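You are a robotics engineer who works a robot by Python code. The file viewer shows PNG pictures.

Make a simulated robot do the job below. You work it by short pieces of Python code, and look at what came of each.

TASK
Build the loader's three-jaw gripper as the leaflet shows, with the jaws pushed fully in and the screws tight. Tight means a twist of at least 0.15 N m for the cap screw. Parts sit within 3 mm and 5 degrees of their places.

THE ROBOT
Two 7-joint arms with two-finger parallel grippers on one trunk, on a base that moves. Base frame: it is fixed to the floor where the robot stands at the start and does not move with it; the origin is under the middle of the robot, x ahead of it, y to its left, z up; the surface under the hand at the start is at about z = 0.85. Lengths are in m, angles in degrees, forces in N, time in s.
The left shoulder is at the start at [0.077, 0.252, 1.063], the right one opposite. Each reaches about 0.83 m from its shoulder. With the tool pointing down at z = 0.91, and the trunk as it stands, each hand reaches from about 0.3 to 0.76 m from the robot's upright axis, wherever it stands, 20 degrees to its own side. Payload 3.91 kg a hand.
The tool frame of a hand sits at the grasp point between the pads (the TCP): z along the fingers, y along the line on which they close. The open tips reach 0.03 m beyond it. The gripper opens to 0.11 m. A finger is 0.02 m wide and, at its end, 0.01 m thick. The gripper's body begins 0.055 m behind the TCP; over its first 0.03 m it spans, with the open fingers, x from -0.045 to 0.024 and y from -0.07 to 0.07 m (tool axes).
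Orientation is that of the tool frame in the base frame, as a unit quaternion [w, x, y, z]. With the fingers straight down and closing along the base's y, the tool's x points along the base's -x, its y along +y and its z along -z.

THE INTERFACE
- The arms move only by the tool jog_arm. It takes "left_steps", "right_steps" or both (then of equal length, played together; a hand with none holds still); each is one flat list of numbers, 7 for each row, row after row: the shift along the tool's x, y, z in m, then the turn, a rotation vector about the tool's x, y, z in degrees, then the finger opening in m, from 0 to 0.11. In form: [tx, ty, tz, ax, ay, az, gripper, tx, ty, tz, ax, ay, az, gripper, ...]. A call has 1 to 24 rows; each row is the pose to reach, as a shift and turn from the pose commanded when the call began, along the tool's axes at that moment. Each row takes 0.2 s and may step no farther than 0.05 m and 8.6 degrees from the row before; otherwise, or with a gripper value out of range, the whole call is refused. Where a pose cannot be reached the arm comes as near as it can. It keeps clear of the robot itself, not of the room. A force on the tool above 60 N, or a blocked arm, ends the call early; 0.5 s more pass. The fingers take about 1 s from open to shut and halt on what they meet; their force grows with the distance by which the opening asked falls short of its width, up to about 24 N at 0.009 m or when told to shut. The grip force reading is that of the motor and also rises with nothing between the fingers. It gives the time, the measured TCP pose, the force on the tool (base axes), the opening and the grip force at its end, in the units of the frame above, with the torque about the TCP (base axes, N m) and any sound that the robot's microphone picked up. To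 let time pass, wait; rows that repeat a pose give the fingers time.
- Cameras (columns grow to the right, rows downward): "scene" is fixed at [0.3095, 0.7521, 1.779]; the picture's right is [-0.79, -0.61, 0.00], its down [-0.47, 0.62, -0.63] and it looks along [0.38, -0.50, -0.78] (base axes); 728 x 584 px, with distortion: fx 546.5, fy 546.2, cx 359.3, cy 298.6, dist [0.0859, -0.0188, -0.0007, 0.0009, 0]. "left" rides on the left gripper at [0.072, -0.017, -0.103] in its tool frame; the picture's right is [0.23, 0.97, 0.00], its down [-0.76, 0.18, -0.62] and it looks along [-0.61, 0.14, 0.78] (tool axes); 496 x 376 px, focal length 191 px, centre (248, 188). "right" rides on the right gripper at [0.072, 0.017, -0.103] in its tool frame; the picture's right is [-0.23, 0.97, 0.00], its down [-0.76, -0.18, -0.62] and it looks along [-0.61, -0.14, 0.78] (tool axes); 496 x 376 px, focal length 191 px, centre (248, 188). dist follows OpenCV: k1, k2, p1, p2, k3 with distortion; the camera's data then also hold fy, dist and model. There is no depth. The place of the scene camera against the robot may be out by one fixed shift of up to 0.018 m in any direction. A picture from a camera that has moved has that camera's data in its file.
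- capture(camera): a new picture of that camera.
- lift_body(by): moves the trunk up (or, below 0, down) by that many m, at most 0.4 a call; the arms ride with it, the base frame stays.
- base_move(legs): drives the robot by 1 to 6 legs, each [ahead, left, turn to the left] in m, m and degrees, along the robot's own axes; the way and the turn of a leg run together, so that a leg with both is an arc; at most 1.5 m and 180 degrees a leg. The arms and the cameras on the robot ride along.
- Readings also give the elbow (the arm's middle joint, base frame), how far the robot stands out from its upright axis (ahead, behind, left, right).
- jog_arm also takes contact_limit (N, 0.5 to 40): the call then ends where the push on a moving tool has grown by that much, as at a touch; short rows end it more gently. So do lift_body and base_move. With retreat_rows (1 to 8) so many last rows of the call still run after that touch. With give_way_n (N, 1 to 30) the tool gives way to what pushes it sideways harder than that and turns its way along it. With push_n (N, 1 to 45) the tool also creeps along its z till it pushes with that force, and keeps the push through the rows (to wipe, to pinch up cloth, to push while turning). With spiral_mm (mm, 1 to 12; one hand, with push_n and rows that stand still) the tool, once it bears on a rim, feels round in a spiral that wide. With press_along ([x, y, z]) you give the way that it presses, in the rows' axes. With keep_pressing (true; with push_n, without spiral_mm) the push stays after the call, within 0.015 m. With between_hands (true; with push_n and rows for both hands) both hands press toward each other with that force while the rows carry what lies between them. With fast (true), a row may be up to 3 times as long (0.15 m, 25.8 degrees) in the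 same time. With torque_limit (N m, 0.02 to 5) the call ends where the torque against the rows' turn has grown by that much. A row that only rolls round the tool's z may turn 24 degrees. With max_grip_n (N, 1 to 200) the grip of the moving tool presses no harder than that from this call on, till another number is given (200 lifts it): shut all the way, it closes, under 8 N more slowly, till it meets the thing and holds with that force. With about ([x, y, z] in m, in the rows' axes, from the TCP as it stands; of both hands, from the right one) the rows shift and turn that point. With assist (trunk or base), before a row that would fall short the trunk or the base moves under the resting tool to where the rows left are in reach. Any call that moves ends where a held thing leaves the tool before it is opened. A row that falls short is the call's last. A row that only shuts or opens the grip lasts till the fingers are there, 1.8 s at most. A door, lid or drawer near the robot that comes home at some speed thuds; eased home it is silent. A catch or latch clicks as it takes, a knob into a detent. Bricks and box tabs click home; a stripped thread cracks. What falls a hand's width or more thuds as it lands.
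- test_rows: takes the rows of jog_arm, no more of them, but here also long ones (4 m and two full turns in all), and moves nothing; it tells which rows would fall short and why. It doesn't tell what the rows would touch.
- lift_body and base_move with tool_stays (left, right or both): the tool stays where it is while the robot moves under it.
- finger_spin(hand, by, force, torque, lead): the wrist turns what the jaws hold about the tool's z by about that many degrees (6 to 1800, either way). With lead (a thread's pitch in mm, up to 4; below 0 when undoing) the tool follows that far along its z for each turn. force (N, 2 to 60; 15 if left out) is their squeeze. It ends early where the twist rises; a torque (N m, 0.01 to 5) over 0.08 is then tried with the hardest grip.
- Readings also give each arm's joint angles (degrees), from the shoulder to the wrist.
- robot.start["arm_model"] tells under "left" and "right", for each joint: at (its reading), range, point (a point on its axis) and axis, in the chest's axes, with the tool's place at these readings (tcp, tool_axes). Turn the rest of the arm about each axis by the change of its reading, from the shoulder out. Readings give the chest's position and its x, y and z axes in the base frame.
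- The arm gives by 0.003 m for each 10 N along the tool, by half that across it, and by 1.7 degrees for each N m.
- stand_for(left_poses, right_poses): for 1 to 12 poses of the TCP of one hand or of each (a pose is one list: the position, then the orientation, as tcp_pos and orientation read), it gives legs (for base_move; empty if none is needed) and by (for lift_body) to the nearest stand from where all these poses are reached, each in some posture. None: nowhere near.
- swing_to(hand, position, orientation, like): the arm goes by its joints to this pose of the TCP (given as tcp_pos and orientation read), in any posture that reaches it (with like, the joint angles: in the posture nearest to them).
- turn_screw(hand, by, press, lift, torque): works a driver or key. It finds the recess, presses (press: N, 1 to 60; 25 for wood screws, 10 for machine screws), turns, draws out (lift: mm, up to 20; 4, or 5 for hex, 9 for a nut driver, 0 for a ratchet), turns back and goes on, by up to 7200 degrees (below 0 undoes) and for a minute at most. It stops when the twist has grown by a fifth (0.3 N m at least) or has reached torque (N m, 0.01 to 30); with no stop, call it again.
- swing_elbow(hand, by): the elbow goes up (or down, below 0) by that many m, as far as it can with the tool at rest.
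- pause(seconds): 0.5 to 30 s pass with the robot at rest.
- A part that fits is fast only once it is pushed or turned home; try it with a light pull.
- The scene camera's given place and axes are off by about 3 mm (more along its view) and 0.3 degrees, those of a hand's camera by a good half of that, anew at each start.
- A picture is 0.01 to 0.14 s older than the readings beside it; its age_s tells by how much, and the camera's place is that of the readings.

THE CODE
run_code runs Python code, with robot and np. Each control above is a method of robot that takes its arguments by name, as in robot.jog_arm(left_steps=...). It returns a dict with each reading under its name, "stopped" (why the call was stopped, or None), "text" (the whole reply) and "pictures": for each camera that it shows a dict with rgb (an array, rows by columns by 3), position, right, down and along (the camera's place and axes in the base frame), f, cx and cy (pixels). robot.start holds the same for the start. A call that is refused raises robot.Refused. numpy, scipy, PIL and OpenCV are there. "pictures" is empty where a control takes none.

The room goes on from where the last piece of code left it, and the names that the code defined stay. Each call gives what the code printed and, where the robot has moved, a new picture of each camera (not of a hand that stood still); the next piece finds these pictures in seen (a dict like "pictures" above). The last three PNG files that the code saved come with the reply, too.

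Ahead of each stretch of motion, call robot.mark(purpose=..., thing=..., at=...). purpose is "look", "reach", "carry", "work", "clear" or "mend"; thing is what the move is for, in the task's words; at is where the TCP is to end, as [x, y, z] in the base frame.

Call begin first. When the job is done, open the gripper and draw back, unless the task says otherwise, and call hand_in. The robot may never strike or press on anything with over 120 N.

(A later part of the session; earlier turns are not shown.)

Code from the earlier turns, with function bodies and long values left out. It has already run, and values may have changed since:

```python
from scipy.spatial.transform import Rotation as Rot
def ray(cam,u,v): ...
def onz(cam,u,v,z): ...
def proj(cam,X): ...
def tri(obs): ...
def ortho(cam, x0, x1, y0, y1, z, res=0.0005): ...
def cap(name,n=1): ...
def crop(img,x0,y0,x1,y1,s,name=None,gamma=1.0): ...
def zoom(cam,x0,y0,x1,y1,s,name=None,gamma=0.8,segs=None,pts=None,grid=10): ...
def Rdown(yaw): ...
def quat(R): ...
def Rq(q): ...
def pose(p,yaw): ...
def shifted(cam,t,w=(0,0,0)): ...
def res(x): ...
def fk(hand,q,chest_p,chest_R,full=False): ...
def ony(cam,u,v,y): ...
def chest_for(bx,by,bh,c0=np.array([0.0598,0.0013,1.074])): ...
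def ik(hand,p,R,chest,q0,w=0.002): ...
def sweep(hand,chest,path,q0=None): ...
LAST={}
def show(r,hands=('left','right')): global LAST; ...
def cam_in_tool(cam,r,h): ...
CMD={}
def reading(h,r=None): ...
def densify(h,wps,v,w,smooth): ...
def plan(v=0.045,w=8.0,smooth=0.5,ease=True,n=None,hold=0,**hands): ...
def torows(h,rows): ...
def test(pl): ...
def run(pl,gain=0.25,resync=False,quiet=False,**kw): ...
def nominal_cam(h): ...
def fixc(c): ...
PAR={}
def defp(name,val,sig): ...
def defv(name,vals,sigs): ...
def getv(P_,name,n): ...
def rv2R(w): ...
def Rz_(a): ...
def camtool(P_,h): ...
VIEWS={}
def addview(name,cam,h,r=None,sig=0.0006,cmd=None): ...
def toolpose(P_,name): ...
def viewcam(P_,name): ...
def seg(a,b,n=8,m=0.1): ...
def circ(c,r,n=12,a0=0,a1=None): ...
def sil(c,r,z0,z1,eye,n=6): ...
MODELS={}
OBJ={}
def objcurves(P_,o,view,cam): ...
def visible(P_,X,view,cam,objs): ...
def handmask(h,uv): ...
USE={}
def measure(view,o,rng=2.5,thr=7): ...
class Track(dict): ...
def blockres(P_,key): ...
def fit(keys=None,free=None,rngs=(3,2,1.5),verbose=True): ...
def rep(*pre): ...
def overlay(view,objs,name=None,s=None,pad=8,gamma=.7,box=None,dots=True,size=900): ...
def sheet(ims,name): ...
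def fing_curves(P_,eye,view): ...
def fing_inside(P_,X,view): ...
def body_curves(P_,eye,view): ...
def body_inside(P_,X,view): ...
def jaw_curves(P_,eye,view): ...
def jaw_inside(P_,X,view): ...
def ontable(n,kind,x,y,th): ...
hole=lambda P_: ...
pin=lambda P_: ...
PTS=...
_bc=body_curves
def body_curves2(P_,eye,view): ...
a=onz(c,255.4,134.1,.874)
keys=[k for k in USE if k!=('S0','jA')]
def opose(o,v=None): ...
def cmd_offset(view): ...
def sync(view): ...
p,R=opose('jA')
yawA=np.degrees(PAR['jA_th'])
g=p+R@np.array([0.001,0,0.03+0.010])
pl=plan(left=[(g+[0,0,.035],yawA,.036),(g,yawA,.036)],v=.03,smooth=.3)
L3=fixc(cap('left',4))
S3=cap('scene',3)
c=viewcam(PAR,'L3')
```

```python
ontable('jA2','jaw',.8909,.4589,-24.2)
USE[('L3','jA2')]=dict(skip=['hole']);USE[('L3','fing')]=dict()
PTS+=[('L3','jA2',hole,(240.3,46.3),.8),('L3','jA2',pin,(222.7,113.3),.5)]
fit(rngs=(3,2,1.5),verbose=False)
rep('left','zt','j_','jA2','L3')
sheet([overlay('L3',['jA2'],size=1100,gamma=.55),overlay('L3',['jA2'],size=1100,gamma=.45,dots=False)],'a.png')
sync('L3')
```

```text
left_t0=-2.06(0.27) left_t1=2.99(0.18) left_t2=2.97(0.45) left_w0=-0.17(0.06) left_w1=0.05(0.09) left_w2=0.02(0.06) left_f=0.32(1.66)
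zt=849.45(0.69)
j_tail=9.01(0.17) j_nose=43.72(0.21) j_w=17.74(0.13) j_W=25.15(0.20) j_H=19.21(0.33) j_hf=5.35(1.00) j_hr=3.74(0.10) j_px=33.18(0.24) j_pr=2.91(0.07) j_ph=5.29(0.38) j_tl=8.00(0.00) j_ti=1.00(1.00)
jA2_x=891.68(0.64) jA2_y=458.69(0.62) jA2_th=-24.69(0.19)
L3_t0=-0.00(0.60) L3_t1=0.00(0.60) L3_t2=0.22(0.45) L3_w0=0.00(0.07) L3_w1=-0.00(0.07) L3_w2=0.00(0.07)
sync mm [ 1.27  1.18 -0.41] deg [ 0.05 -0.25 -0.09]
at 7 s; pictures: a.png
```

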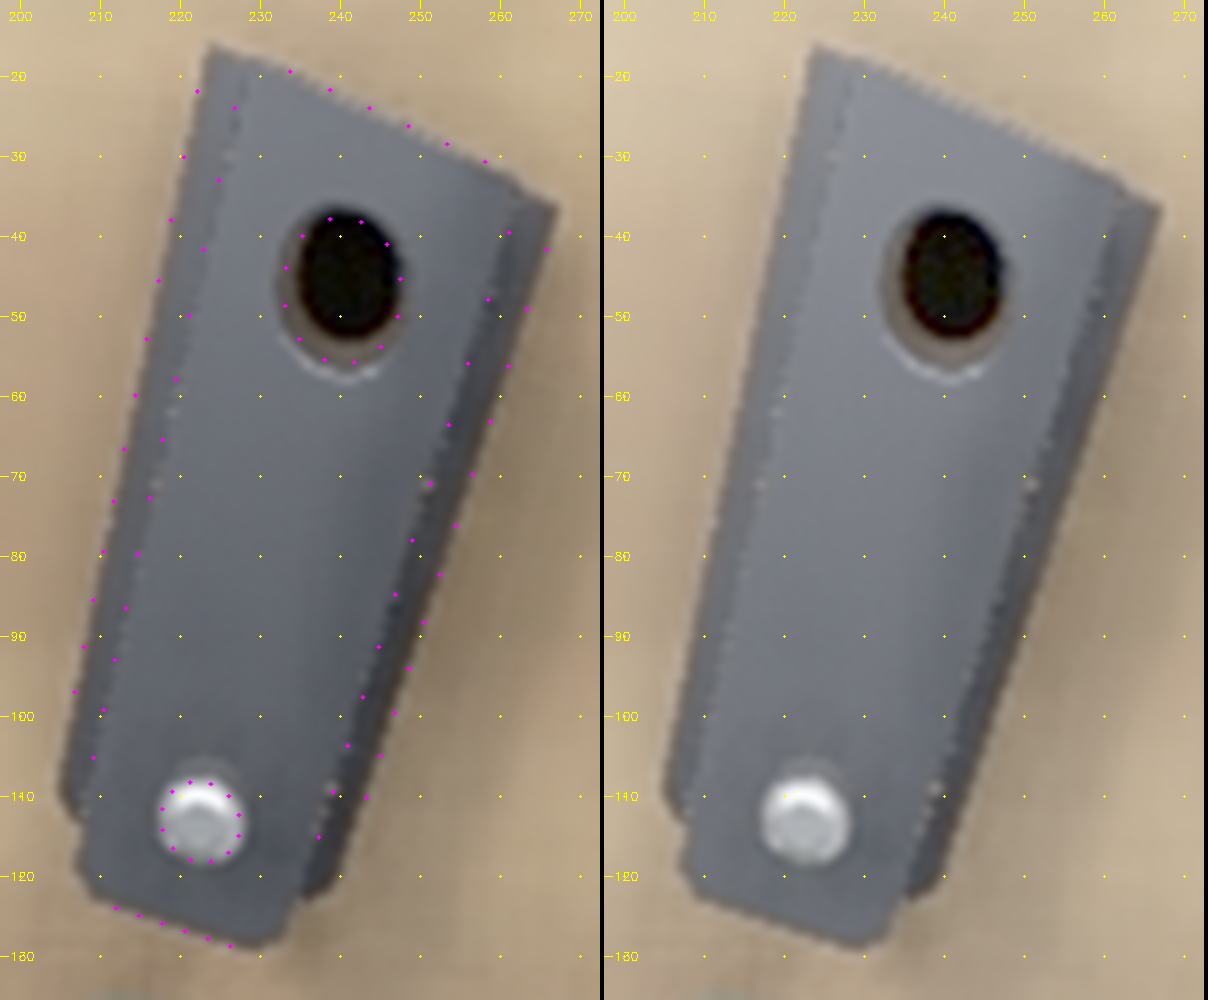

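```python
p,R=opose('jA2');yawA=np.degrees(PAR['jA2_th'])
g=p+R@np.array([0.001,0,0.03+0.0095]);print(g,yawA)
p0=CMD['left'][0]
pl=plan(left=[(p0+[0,0,.03],None,.036),(g+[0,0,.032],yawA,.036),(g,yawA,.036)],v=.03,smooth=.3)
robot.mark(purpose='mend',thing='jaw',at=list(map(float,g)))
r=run(pl)
def snap(name,h,n=4,objs=(),**kw):
    c=fixc(cap(h,n));addview(name,c,h,**kw)
    for o in objs: USE[(name,o)]=dict()
    return c
snap('L4','left',objs=['jA2'])
overlay('L4',['jA2'],'a.png',pad=30)
```

```text
[0.8926 0.4583 0.889 ] -24.68936428107735
left rows 6 read-cmd mm [ 3.  -0.8 -1.5] deg [0.25 0.06 0.2 ]
t 8.7 stopped None base [0.245, 0.0746, -9.9]
left [0.8956, 0.4575, 0.8875] yaw -24.49 z [-0.0011  0.0043 -1.    ] F [-0.2, -0.8, -0.2] T [0.02, -0.02, 0.02] gap 0.0363 0.0 q [127.9, 60.3, -97.6, 73.4, 93.5, -88.6, -1.8]
["left joints allow a turn about the tool's z of: [170.0, -170.0]"]
at 9 s; pictures: scene, left, a.png
```

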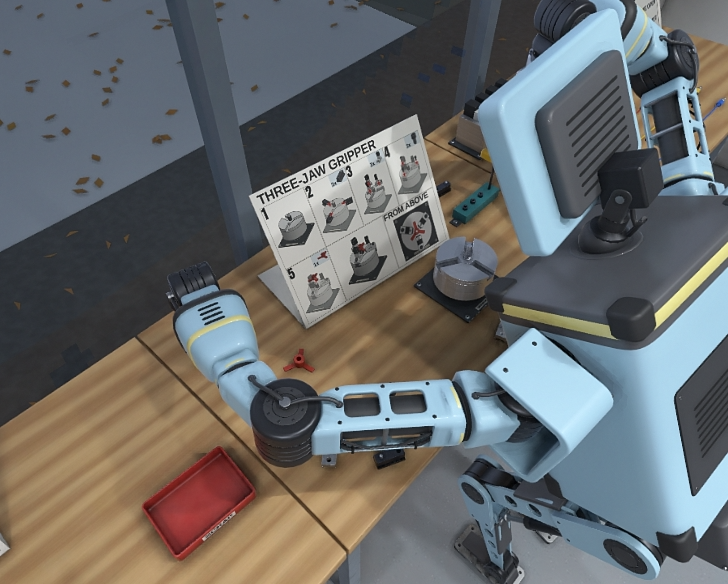

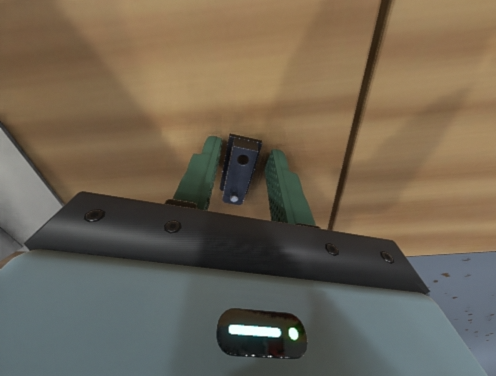

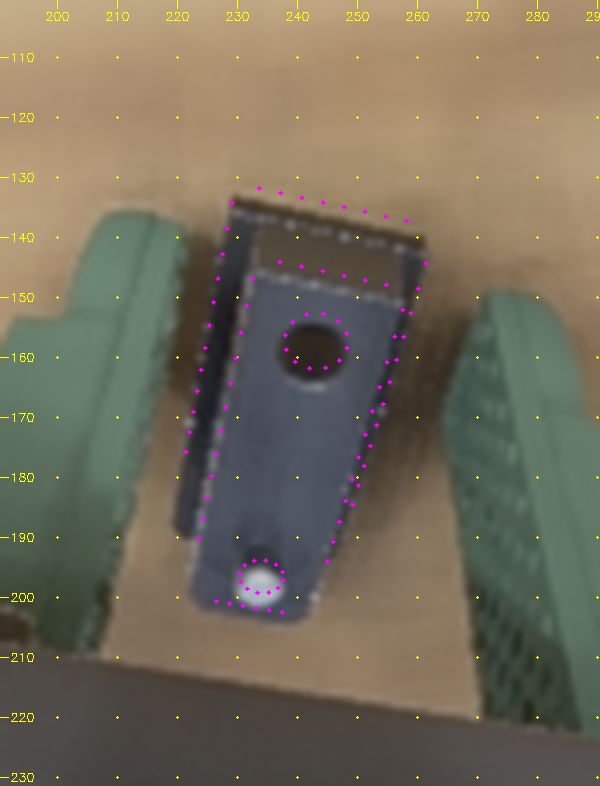

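```python
PTS+=[('L4','jA2',hole,(242.7,159.5),.6),('L4','jA2',pin,(233.6,198.3),.5)]
USE[('L4','jA2')]=dict(skip=['hole'])
fit(rngs=(3,2,1.5),verbose=False)
rep('left','zt','j_','jA2','L4');sync('L4')
def rel(o,view):
    p,R=toolpose(PAR,view);q,Q=opose(o,view);return R.T@(q-p),R.T@Q
print(rel('jA2','L4'))
robot.mark(purpose='reach',thing='jaw',at=list(map(float,CMD['left'][0])))
def grip(h,g,**kw):
    p,R,_=CMD[h];return run({h:[(p,R,g)]},gain=0,**kw)
r=grip('left',0.0)
snap('L5','left')
zoom(viewcam(PAR,'L5'),195,120,290,225,9,'a.png',.6)
```

```text
left_t0=-2.13(0.27) left_t1=3.01(0.17) left_t2=2.94(0.45) left_w0=-0.15(0.06) left_w1=0.08(0.09) left_w2=0.02(0.06) left_f=0.16(1.66)
zt=849.95(0.66)
j_tail=9.05(0.16) j_nose=43.70(0.20) j_w=17.97(0.11) j_W=24.95(0.18) j_H=19.08(0.27) j_hf=5.87(0.85) j_hr=3.74(0.10) j_px=33.04(0.23) j_pr=2.93(0.06) j_ph=5.50(0.30) j_tl=8.00(0.00) j_ti=1.00(1.00)
jA2_x=892.08(0.49) jA2_y=458.21(0.44) jA2_th=-24.57(0.16)
L4_t0=-0.39(0.45) L4_t1=0.41(0.43) L4_t2=-0.62(0.41) L4_w0=0.00(0.07) L4_w1=0.02(0.07) L4_w2=-0.01(0.07)
sync mm [ 1.32  0.83 -1.04] deg [0.12 0.05 0.08]
(array([ 0.002 , -0.0018,  0.0376]), array([[-1.    , -0.0003,  0.0024],
       [-0.0003,  1.    ,  0.0024],
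       [-0.0024,  0.0024, -1.    ]]))
left rows 1 read-cmd mm [ 0.8 -1.4  0.1] deg [-0.05  0.02 -0.04]
t 9.2 stopped None base [0.245, 0.0746, -9.9]
left [0.8955, 0.4575, 0.8876] yaw -24.60 z [-0.0015  0.0024 -1.    ] F [-0.5, -0.2, 0.1] T [-0.02, -0.01, -0.03] gap 0.0169 24.0 q [127.9, 60.3, -97.6, 73.4, 93.5, -88.6, -1.8]
["left joints allow a turn about the tool's z of: [170.0, -170.0]"]
at 9 s; pictures: scene, left, a.png
```

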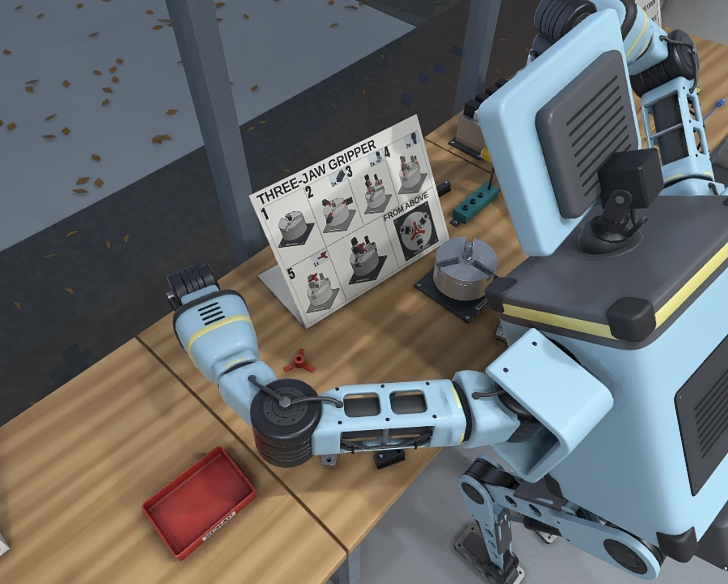

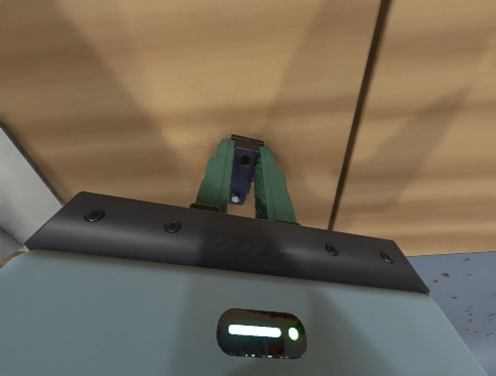

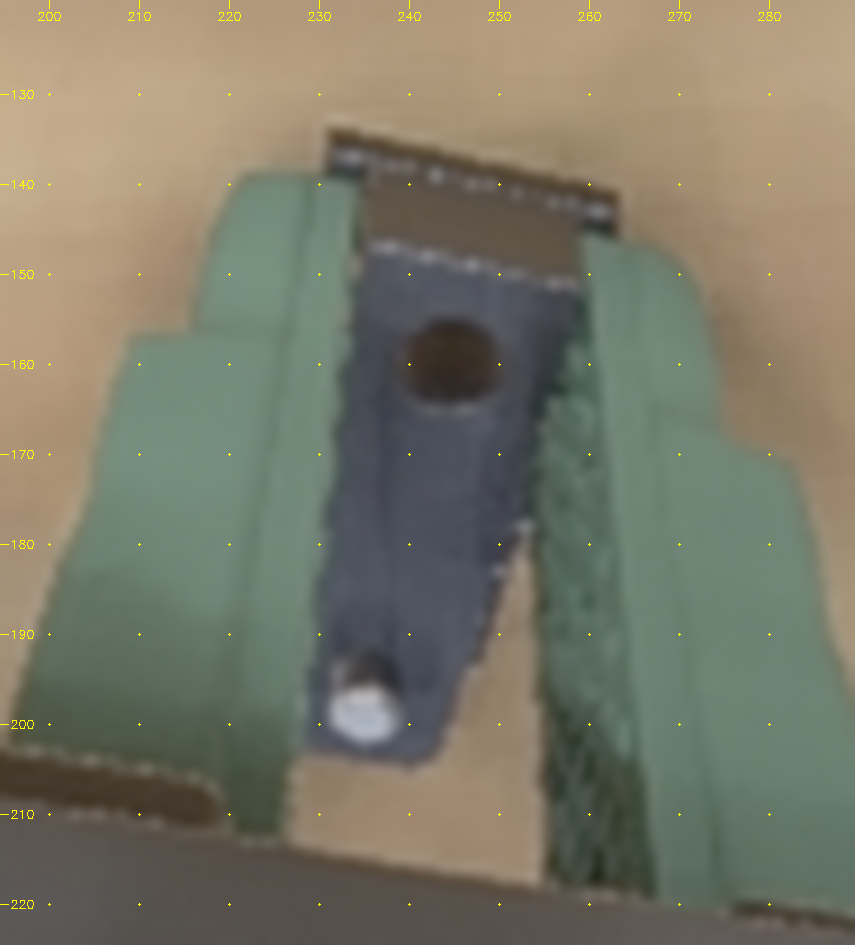

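```python
Sc=viewcam(PAR,'S0')
bl=onz(Sc,306.5,328.6,.85);br=onz(Sc,450,239,.85);bk=onz(Sc,258,275,.85);print(bl,br,bk)
c=viewcam(PAR,'R1');zoom(c,185,120,300,205,10,'a.png',.7)
def inhand(n,kind,p,R,sp=(.002,.0005,.001),sw=(.005,.01,.005)):
    defv(n+'_p',p,sp);defv(n+'_w',[0,0,0],sw);R=np.array(R)
    def pf(P_,v,n=n,R=R):
        tp,tR=toolpose(P_,v);return tp+tR@getv(P_,n+'_p',3),tR@rv2R(getv(P_,n+'_w',3))@R
    OBJ[n]=(kind,pf)
def held(n,R0h): return getv(PAR,n+'_p',3),rv2R(getv(PAR,n+'_w',3))@np.array(R0h)
RTAIL=np.diag([-1.,1,-1]);RNOSE=np.diag([1.,-1,-1])
inhand('hA','jaw',[.002,0,.0376],RTAIL,sp=(.002,.0005,.0003))
USE[('L5','hA')]=dict(skip=['hole','top-1','fl'])
PTS+=[('L5','hA',hole,(244.5,160.0),.5),('L5','hA',pin,(235.1,198.8),.5)]
fit(rngs=(2,1.5),verbose=False);rep('hA','left','j_','jC')
p0=CMD['left'][0];pr=CMD['right'][0];pc=opose('jC')[0]
ys=np.linspace(-9.9,-283,5);a=np.array([pc[0]-.01,pc[1]-.015,1.09])
W=[(pr+(a-pr)*t,y,.11-.06*t) for t,y in zip(np.linspace(0,1,5)[1:],ys[1:])]+[((pc[0],pc[1],.97),-283,.05)]
pl=plan(left=[(p0+[-.005,0,.07],-25),((.70,.33,1.03),-60)],right=W,v=.045,w=15,smooth=.7)
print(len(pl['right']));test(pl)
```

```text
[0.8071 0.297  0.85  ] [ 0.7091 -0.1159  0.85  ] [0.9934 0.2514 0.85  ]
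hA_p0=1.83(0.28) hA_p1=-0.11(0.18) hA_p2=37.56(0.28) hA_w0=-0.06(0.28) hA_w1=-0.35(0.34) hA_w2=0.11(0.23)
left_t0=-2.14(0.26) left_t1=3.00(0.17) left_t2=3.01(0.42) left_w0=-0.16(0.06) left_w1=0.08(0.08) left_w2=0.02(0.06) left_f=0.28(1.66)
j_tail=9.10(0.15) j_nose=43.72(0.19) j_w=18.01(0.11) j_W=24.97(0.17) j_H=19.00(0.22) j_hf=5.88(0.82) j_hr=3.74(0.10) j_px=33.08(0.22) j_pr=2.93(0.05) j_ph=5.43(0.27) j_tl=8.00(0.00) j_ti=1.00(1.00)
jC_x=825.09(1.12) jC_y=-230.21(1.28) jC_th=-103.30(1.84)
23
right hand would fall short: row 13, 14, 15, 16, 17, 18, 19, 20, 21, 22, 23 (row 13: joint 6, 7 at its end (1 is at the shoulder); short by 0.006 m and 131.0 degrees; another posture of the arm reaches the last pose; with assist the robot looks for a place from which the rows are in reach)
at 9 s; pictures: scene, a.png
```

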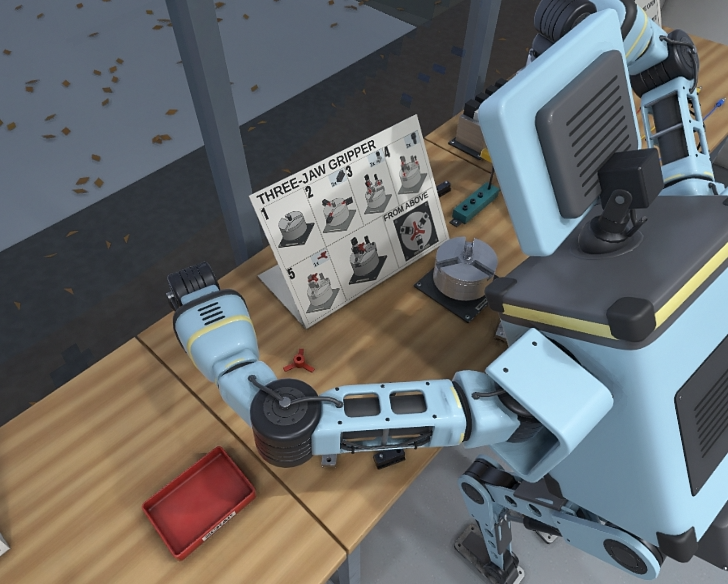

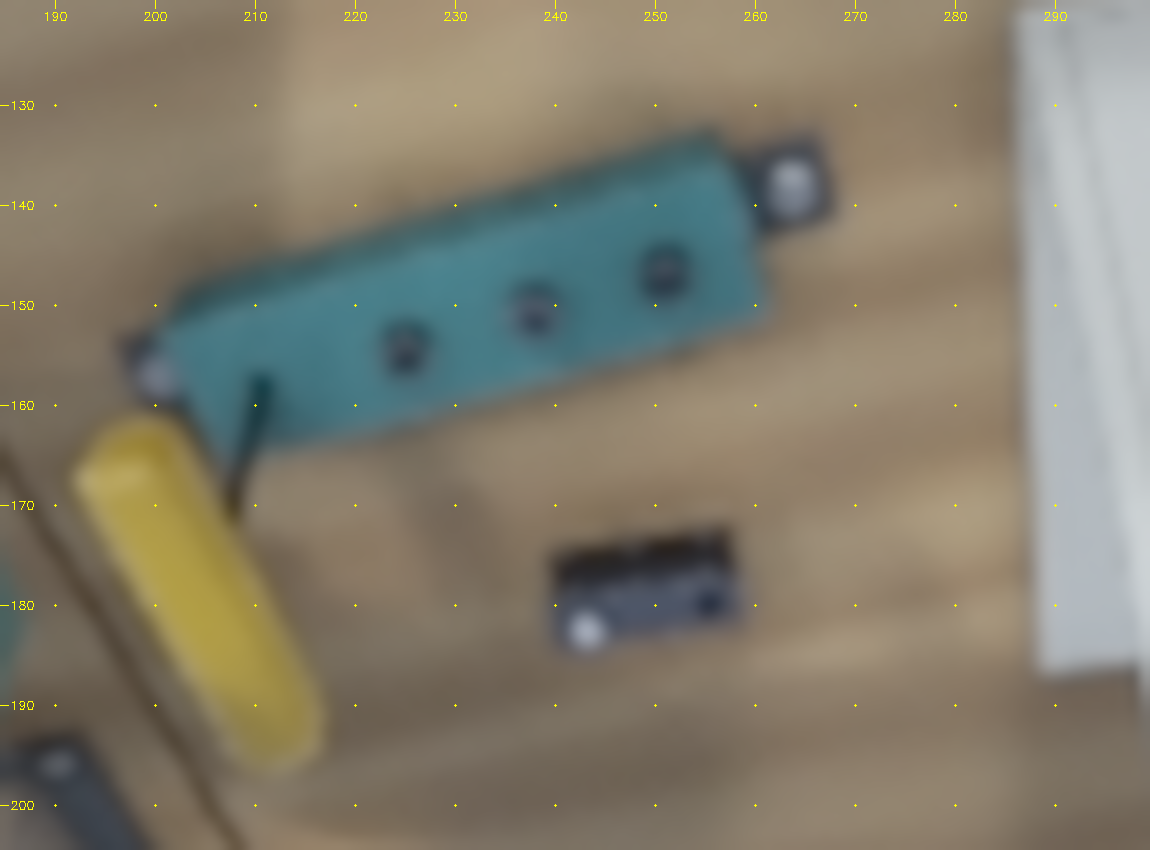

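```python
def torows(h,rows):
    p0,R0_,_=CMD[h];o=[];prev=np.zeros(3)
    for p,R,g in rows:
        rv=Rot.from_matrix(R0_.T@R).as_rotvec();a=np.linalg.norm(rv)
        if a>1e-6:
            alt=rv/a*(a-2*np.pi)
            if np.linalg.norm(alt-prev)<np.linalg.norm(rv-prev): rv=alt
        prev=rv
        o+=list(R0_.T@(p-p0))+list(np.degrees(rv))+[g]
    return [round(float(a),6) for a in o]
USE[('R1','jC')]=dict();PTS+=[('R1','jC',pin,(243.2,182.6),.5),('R1','jC',hole,(255.5,180.0),.5)]
fit(rngs=(2,1.5),verbose=False);rep('jC')
c=viewcam(PAR,'R1');Sc=viewcam(PAR,'S0')
print('handle ends',tri([(c,196.5,165.5),(Sc,508,164.5)]),tri([(c,212,193),(Sc,483.5,151.5)]))
print('leaflet back foot',onz(c,288,187,.85),onz(c,286,120,.85))
print(np.array(torows('right',pl['right'])).reshape(-1,7)[[0,11,12,13,-1]])
test(pl)
```

```text
jC_x=824.62(0.87) jC_y=-229.28(0.77) jC_th=-103.42(1.05)
handle ends (array([ 0.6804, -0.2962,  0.9698]), [array([0.24, 0.54]), array([0.38, 0.33])]) (array([ 0.7503, -0.302 ,  0.972 ]), [array([0.08, 0.44]), array([0.23, 0.35])])
leaflet back foot [ 0.8976 -0.1562  0.85  ] [ 0.7091 -0.1088  0.85  ]
[[ -0.0064  -0.0014   0.0026   0.       0.       7.9902   0.1082]
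 [ -0.1339  -0.0293   0.0555   0.       0.     167.9673   0.0731]
 [ -0.1455  -0.0319   0.0603   0.       0.     182.5099   0.0699]
 [ -0.1571  -0.0344   0.0652   0.       0.     197.0525   0.0667]
 [ -0.225   -0.0312   0.2103  -0.      -0.     273.1      0.05  ]]
every row is in reach
at 9 s; pictures: scene
```

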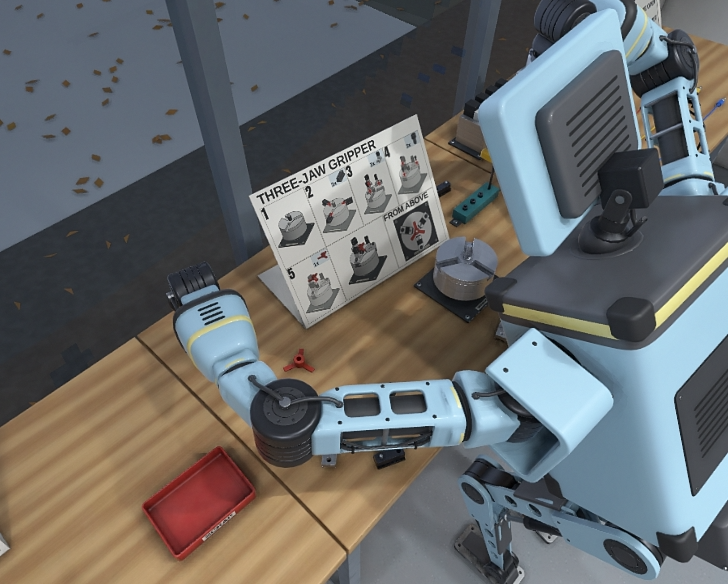

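```python
robot.mark(purpose='reach',thing='second jaw (the left hand carries the first)',at=[float(pc[0]),float(pc[1]),0.889])
r=run(pl,fast=True)
print(r['right_elbow'])
snap('R2','right',objs=['jC','fing']);snap('L6','left')
overlay('R2',['jC'],'a.png',pad=30)
```

```text
left rows 23 read-cmd mm [-1.  -0.9  0.4] deg [-0.14  0.21 -0.1 ]
right rows 23 read-cmd mm [-0.9  0.3  1.7] deg [0.02 0.16 0.09]
t 14.2 stopped None base [0.245, 0.0746, -9.9]
left [0.699, 0.3291, 1.0304] yaw -60.10 z [-0.0037 -0.0025 -1.    ] F [-0.8, 0.9, -1.2] T [-0.02, 0.05, 0.0] gap 0.0169 24.4 q [144.3, 68.6, -87.0, 120.8, 110.0, -105.9, 5.1]
right [0.8242, -0.2299, 0.9717] yaw 77.09 z [-0.0028  0.0003 -1.    ] F [0.0, 0.2, 0.5] T [-0.01, -0.01, -0.02] gap 0.051 0.0 q [147.5, 25.1, -119.4, 71.0, -62.1, 82.0, 130.9]
["left joints allow a turn about the tool's z of: [180.0, -170.0]", "right joints allow a turn about the tool's z of: [50.0, -300.0]"]
[0.5404, -0.3516, 1.1915]
at 14 s; pictures: scene, right, left, a.png
```

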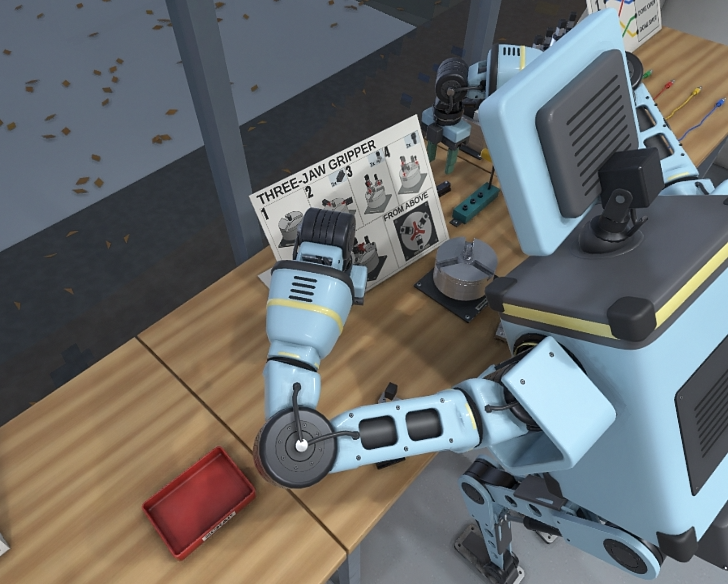

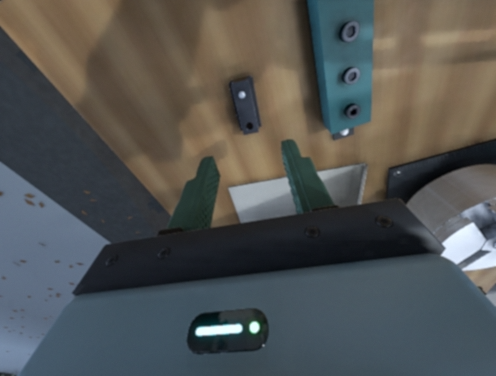

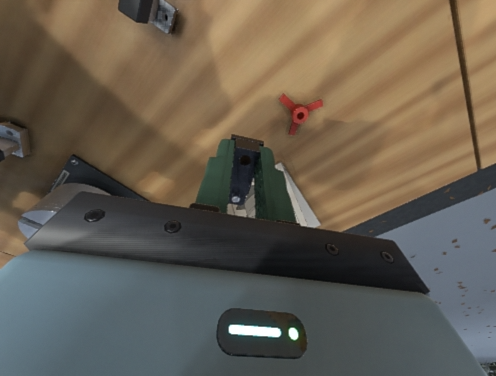

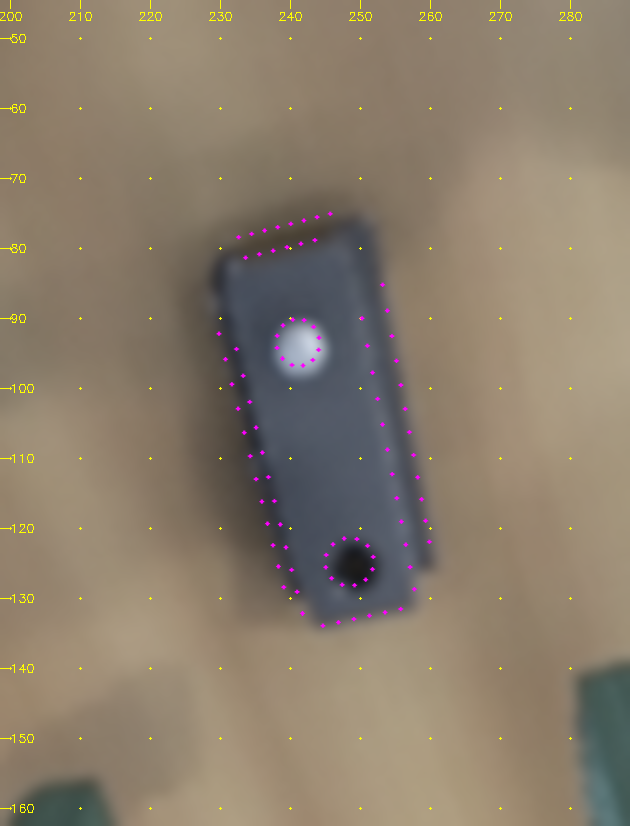

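```python
PTS+=[('R2','jC',pin,(241.6,94.3),.5),('R2','jC',hole,(249.2,125.4),.5)]
fit(rngs=(2,1.5),verbose=False);rep('jC','right','R2','zt')
S4=cap('scene',4);addview('S4',S4,'scene')
p,R=toolpose(PAR,'R2')
zoom(viewcam(PAR,'S4'),405,45,515,215,6,'a.png',.7,pts=[p,viewcam(PAR,'R2')['position']],grid=0)
zoom(viewcam(PAR,'R2'),300,0,390,145,7,'b.png',.7)
sheet([zoom(viewcam(PAR,'L6'),270,85,330,145,10,None,.7),zoom(viewcam(PAR,'L6'),110,0,190,45,10,None,.7)],'c.png')
```

```text
jC_x=824.07(0.51) jC_y=-228.73(0.49) jC_th=-102.89(0.33)
right_t0=1.44(0.27) right_t1=-0.85(0.20) right_t2=2.42(0.43) right_w0=-0.11(0.07) right_w1=0.13(0.08) right_w2=-0.12(0.06) right_f=-1.43(1.72)
R2_t0=0.06(0.47) R2_t1=-0.29(0.49) R2_t2=0.06(0.52) R2_w0=-0.00(0.07) R2_w1=0.01(0.07) R2_w2=-0.00(0.07)
zt=850.03(0.48)
at 14 s; pictures: a.png, b.png, c.png
```

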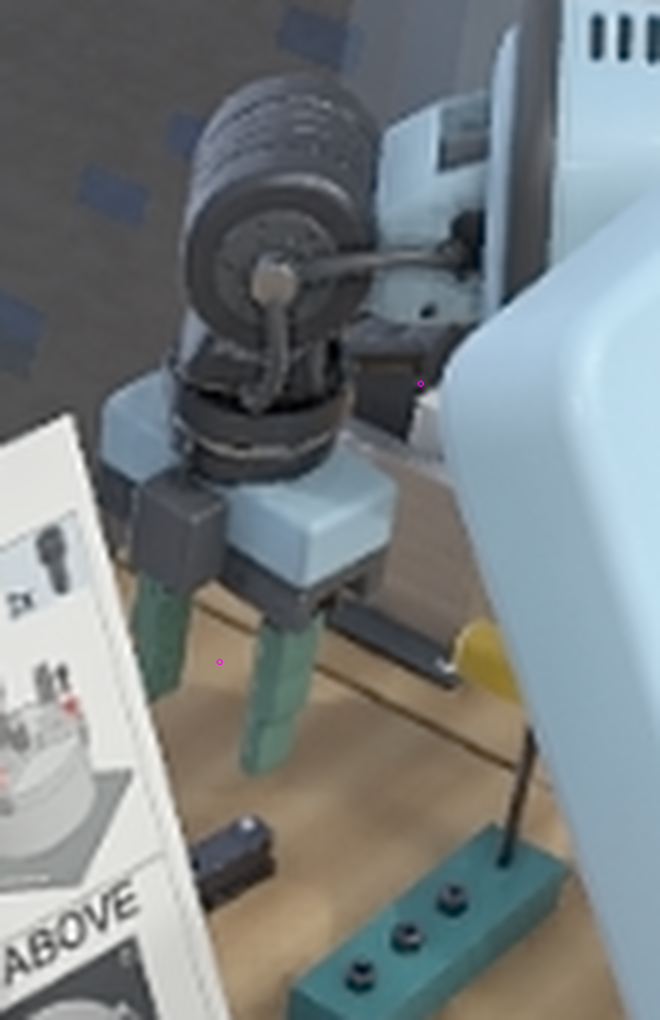

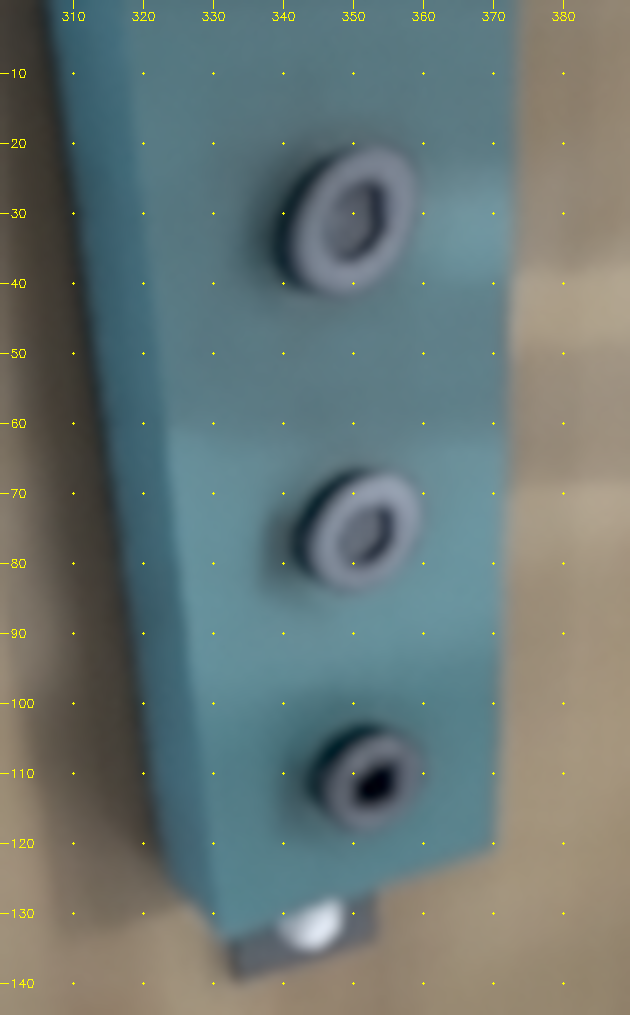

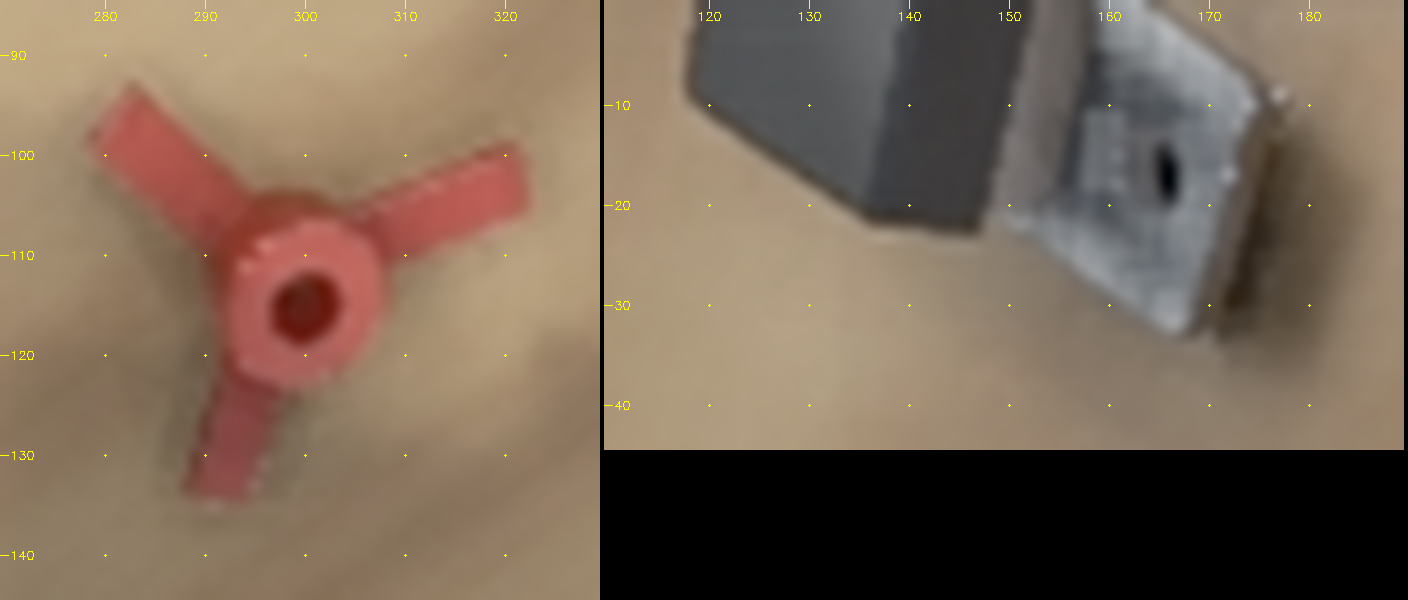

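```python
sync('R2')
p,R=opose('jC');yawC=np.degrees(PAR['jC_th'])+180
g=p+R@np.array([0.0,0,0.03+0.009]);print(g,yawC)
pl=plan(right=[(g+[0,0,.035],yawC,.036),(g,yawC,.036)],v=.03,smooth=.3)
robot.mark(purpose='reach',thing='second jaw',at=list(map(float,g)))
r=run(pl)
snap('R3','right',objs=['fing'])
overlay('R3',['jC'],'a.png',pad=30)
```

```text
sync mm [0.51 0.21 1.55] deg [0.04 0.11 0.06]
[ 0.8241 -0.2287  0.889 ] 77.10503647747989
right rows 5 read-cmd mm [ 0.5  1.1 -2.3] deg [ 0.02  0.16 -0.02]
t 15.6 stopped None base [0.245, 0.0746, -9.9]
right [0.8246, -0.2276, 0.8867] yaw 77.09 z [-0.0028  0.0003 -1.    ] F [-0.5, 0.0, -0.6] T [0.01, 0.01, -0.02] gap 0.0358 0.0 q [141.2, 25.2, -122.9, 74.0, -65.4, 72.8, 133.0]
["right joints allow a turn about the tool's z of: [40.0, -310.0]"]
at 16 s; pictures: scene, right, a.png
```

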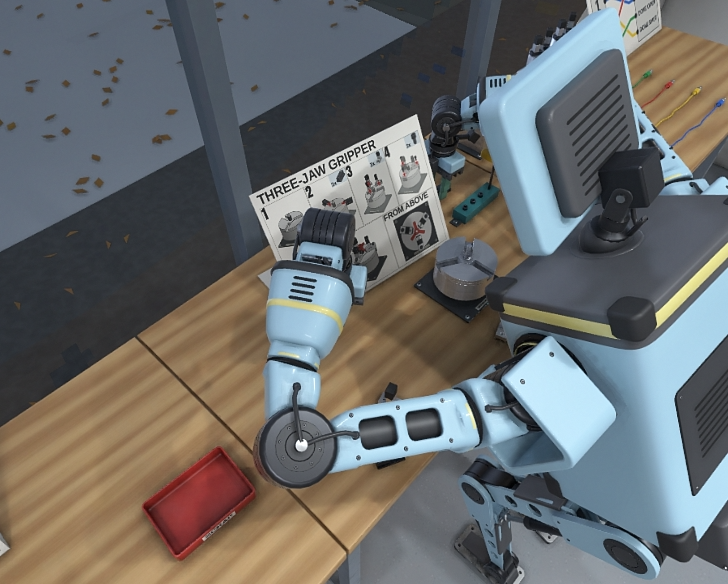

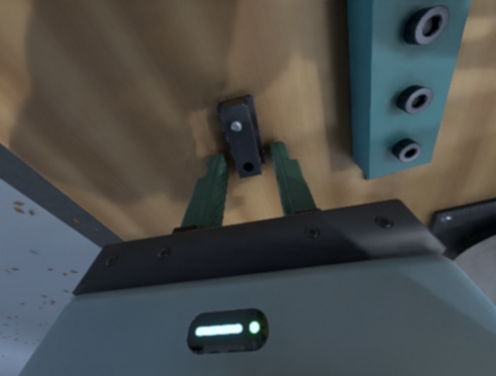

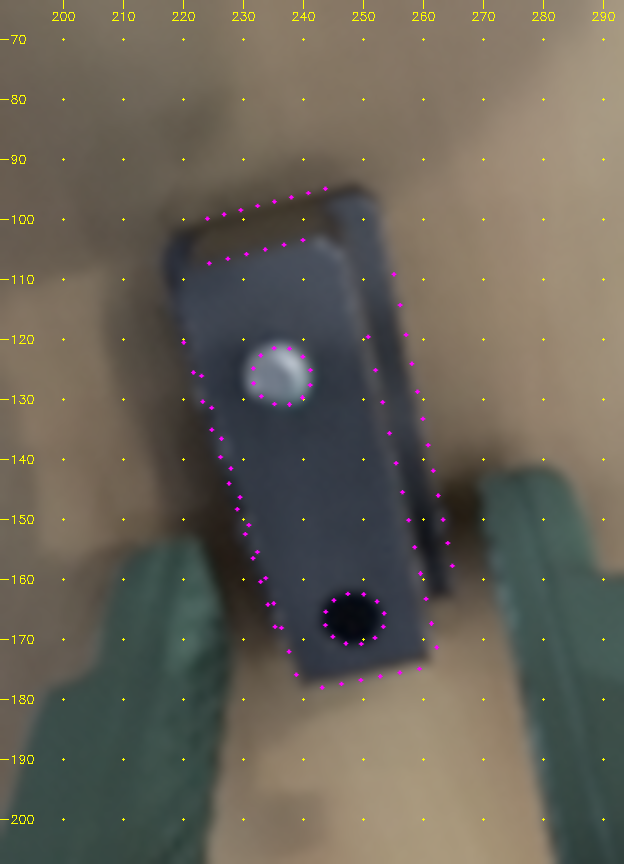

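```python
USE[('R3','jC')]=dict(skip=['hole','fl-1' ]);PTS+=[('R3','jC',pin,(235.8,126.0),.5),('R3','jC',hole,(248.4,166.6),.5)]
fit(rngs=(2,1.5),verbose=False);rep('jC','right','R3','zt','j_');sync('R3')
pr_,Rr_=rel('jC','R3');print(pr_,Rr_)
if pr_[2]>0.0365:
    r=grip('right',0.0)
    snap('R4','right')
    inhand('hC','jaw',[pr_[0],0,pr_[2]],RNOSE,sp=(.002,.0005,.0003))
    overlay('R4',['hC'],'a.png',pad=30)
```

```text
jC_x=824.05(0.40) jC_y=-228.74(0.40) jC_th=-102.55(0.26)
right_t0=1.33(0.26) right_t1=-0.69(0.19) right_t2=2.46(0.42) right_w0=-0.07(0.07) right_w1=0.14(0.08) right_w2=-0.09(0.06) right_f=-1.64(1.70)
R3_t0=-0.09(0.39) R3_t1=-0.03(0.40) R3_t2=0.43(0.43) R3_w0=0.00(0.07) R3_w1=-0.00(0.07) R3_w2=-0.01(0.07)
zt=849.87(0.45)
j_tail=8.96(0.13) j_nose=43.73(0.17) j_w=18.09(0.10) j_W=24.77(0.15) j_H=18.92(0.21) j_hf=6.39(0.74) j_hr=3.66(0.08) j_px=33.00(0.14) j_pr=2.97(0.04) j_ph=5.63(0.16) j_tl=8.00(0.00) j_ti=1.00(1.00)
sync mm [ 0.19 -0.09 -0.8 ] deg [-0.07  0.03 -0.05]
[0.0002 0.0002 0.0378] [[ 1.     -0.007   0.0013]
 [-0.007  -1.      0.0009]
 [ 0.0013 -0.0009 -1.    ]]
right rows 1 read-cmd mm [ 0.1  1.  -1.1] deg [-0.08  0.11  0.04]
t 16.4 stopped None base [0.245, 0.0746, -9.9]
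right [0.8245, -0.2275, 0.8866] yaw 77.09 z [-0.0031 -0.0025 -1.    ] F [0.2, -0.2, 0.0] T [-0.04, 0.0, 0.02] gap 0.0172 23.8 q [141.2, 25.2, -123.0, 74.0, -65.5, 72.8, 133.0]
["right joints allow a turn about the tool's z of: [40.0, -310.0]"]
at 16 s; pictures: scene, right, a.png
```

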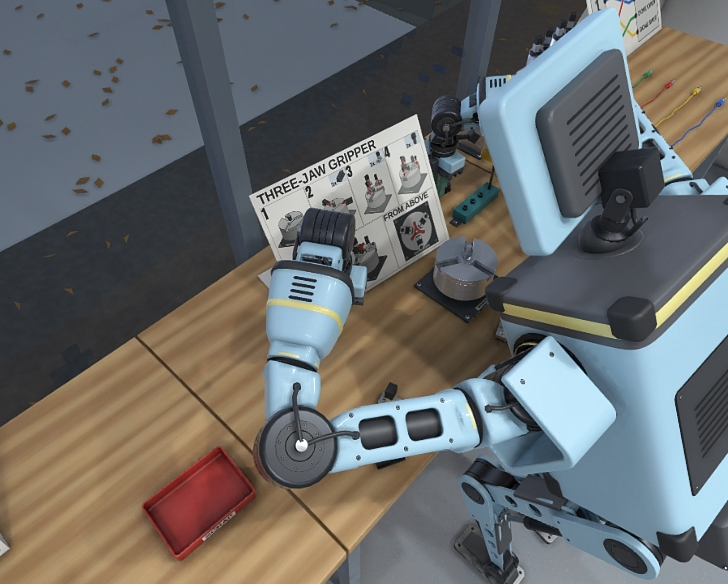

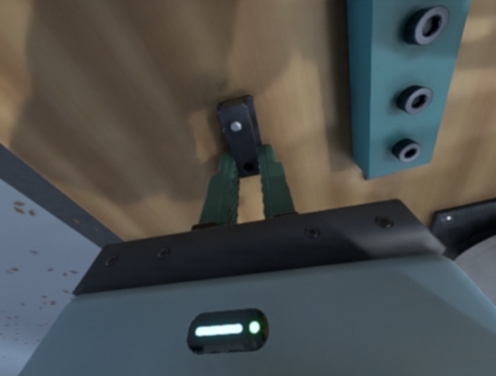

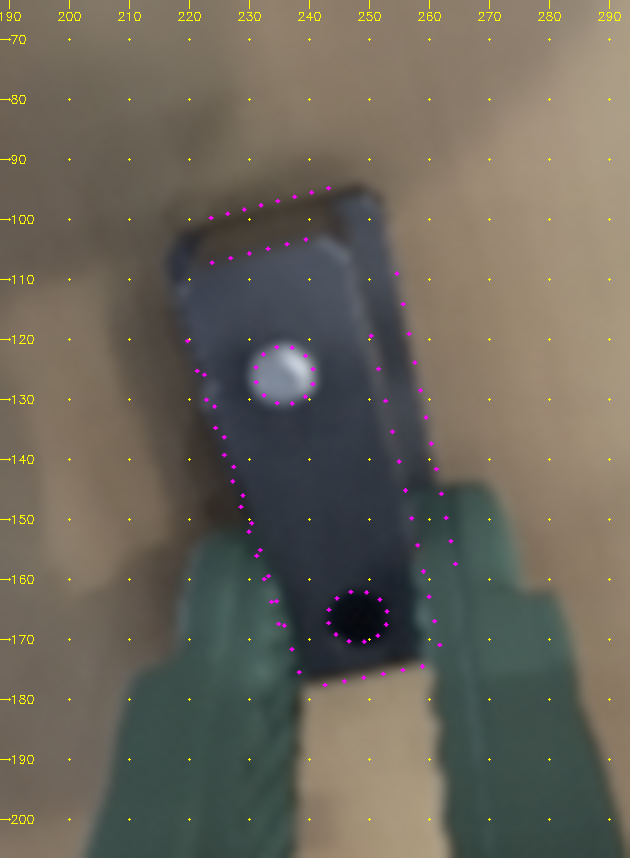

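```python
USE[('R4','hC')]=dict(skip=['hole']);PTS+=[('R4','hC',pin,(235.8,126.0),.5),('R4','hC',hole,(248.4,166.6),.5)]
fit(rngs=(1.5,),verbose=False);rep('hC','hA')
p0=CMD['right'][0]
pl=plan(right=[(p0+[0,0,.125],None),((.78,-.22,1.075),-255)],smooth=.6)
test(pl)
robot.mark(purpose='carry',thing='jaws',at=[0.50,0.005,0.965])
r=run(pl)
def basemove(leg):
    b0=np.array(LAST['robot x, y, heading']);r=robot.base_move(legs=[leg]);b1=np.array(r['robot x, y, heading'])
    Q=Rz_(np.radians(b1[2]-b0[2]))
    for h in CMD:
        CMD[h][0]=np.array([b1[0],b1[1],0])+Q@(CMD[h][0]-[b0[0],b0[1],0]);CMD[h][1]=Q@CMD[h][1]
        print(h,'read-cmd',np.round((reading(h,r)[0]-CMD[h][0])*1000,1))
    show(r);return r
r=basemove([-.123,-.0855,9.9])
```

```text
hC_p0=0.18(0.29) hC_p1=-0.11(0.15) hC_p2=37.92(0.27) hC_w0=0.02(0.24) hC_w1=-0.02(0.37) hC_w2=-0.13(0.24)
hA_p0=1.96(0.26) hA_p1=-0.14(0.18) hA_p2=37.46(0.27) hA_w0=-0.06(0.28) hA_w1=-0.49(0.34) hA_w2=0.10(0.23)
every row is in reach
right rows 8 read-cmd mm [-1.3  0.4 -0.9] deg [ 0.04 -0.32 -0.05]
t 18.6 stopped None base [0.245, 0.0746, -9.9]
right [0.7787, -0.2196, 1.0741] yaw 104.95 z [ 0.0056  0.0007 -1.    ] F [1.0, 0.5, -2.1] T [0.04, 0.01, 0.0] gap 0.0172 23.8 q [157.5, 29.2, -113.2, 77.4, -59.5, 92.6, 107.9]
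["right joints allow a turn about the tool's z of: [70.0, -280.0]"]
left read-cmd [-1.2 -5.3  0.2]
right read-cmd [-1.2 -4.4 -0.2]
t 20.4 stopped None base [0.1172, 0.0051, -0.0]
left [0.5201, 0.3294, 1.0303] yaw -50.05 z [-0.0027 -0.001  -1.    ] F [0.1, -0.2, -1.8] T [0.0, 0.02, 0.01] gap 0.0169 23.7 q [144.6, 68.5, -86.9, 120.7, 110.3, -106.2, 5.2]
right [0.6933, -0.1975, 1.0746] yaw 114.75 z [ 0.0066  0.0029 -1.    ] F [0.9, -0.2, -2.1] T [0.06, 0.0, 0.01] gap 0.0172 24.4 q [157.5, 29.2, -113.3, 77.4, -59.5, 92.6, 107.9]
at 20 s; pictures: scene, right, left
```

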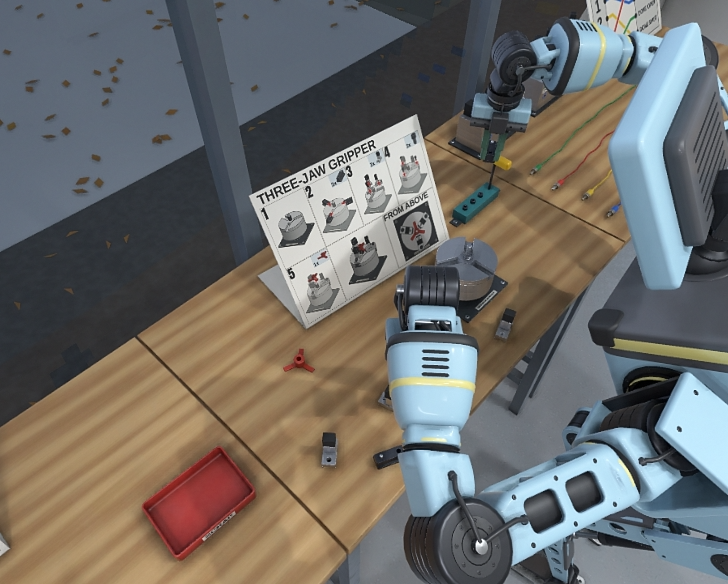

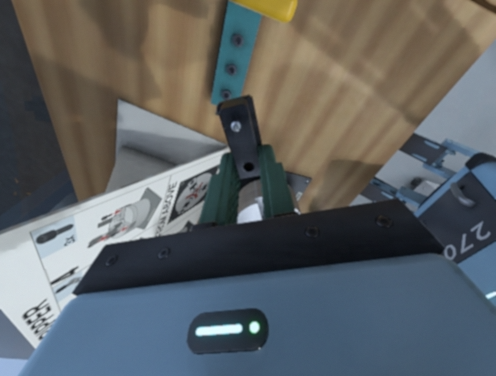

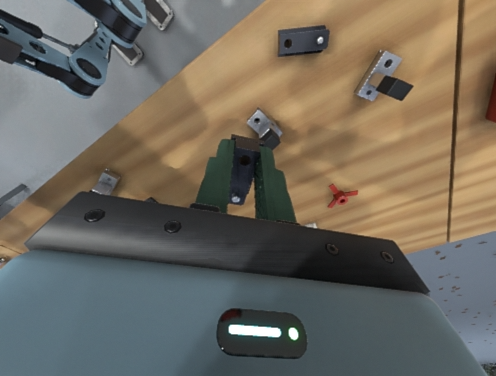

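```python
snap('L7','left');snap('R5','right');sync('L7');sync('R5')
c=viewcam(PAR,'L7')
sheet([zoom(c,345,40,425,110,10,None,.7),zoom(c,235,95,295,160,10,None,.7)],'a.png')
sheet([overlay('L7',['jB'],size=700),zoom(c,80,160,130,200,12,None,.7)],'b.png')
zoom(viewcam(PAR,'R5'),20,150,240,330,6,'c.png',.9)
```

```text
sync mm [-1.25 -4.92  1.8 ] deg [-0.04  0.07  0.01]
sync mm [-1.76 -5.06 -0.1 ] deg [ 0.11 -0.3  -0.14]
at 20 s; pictures: a.png, b.png, c.png
```

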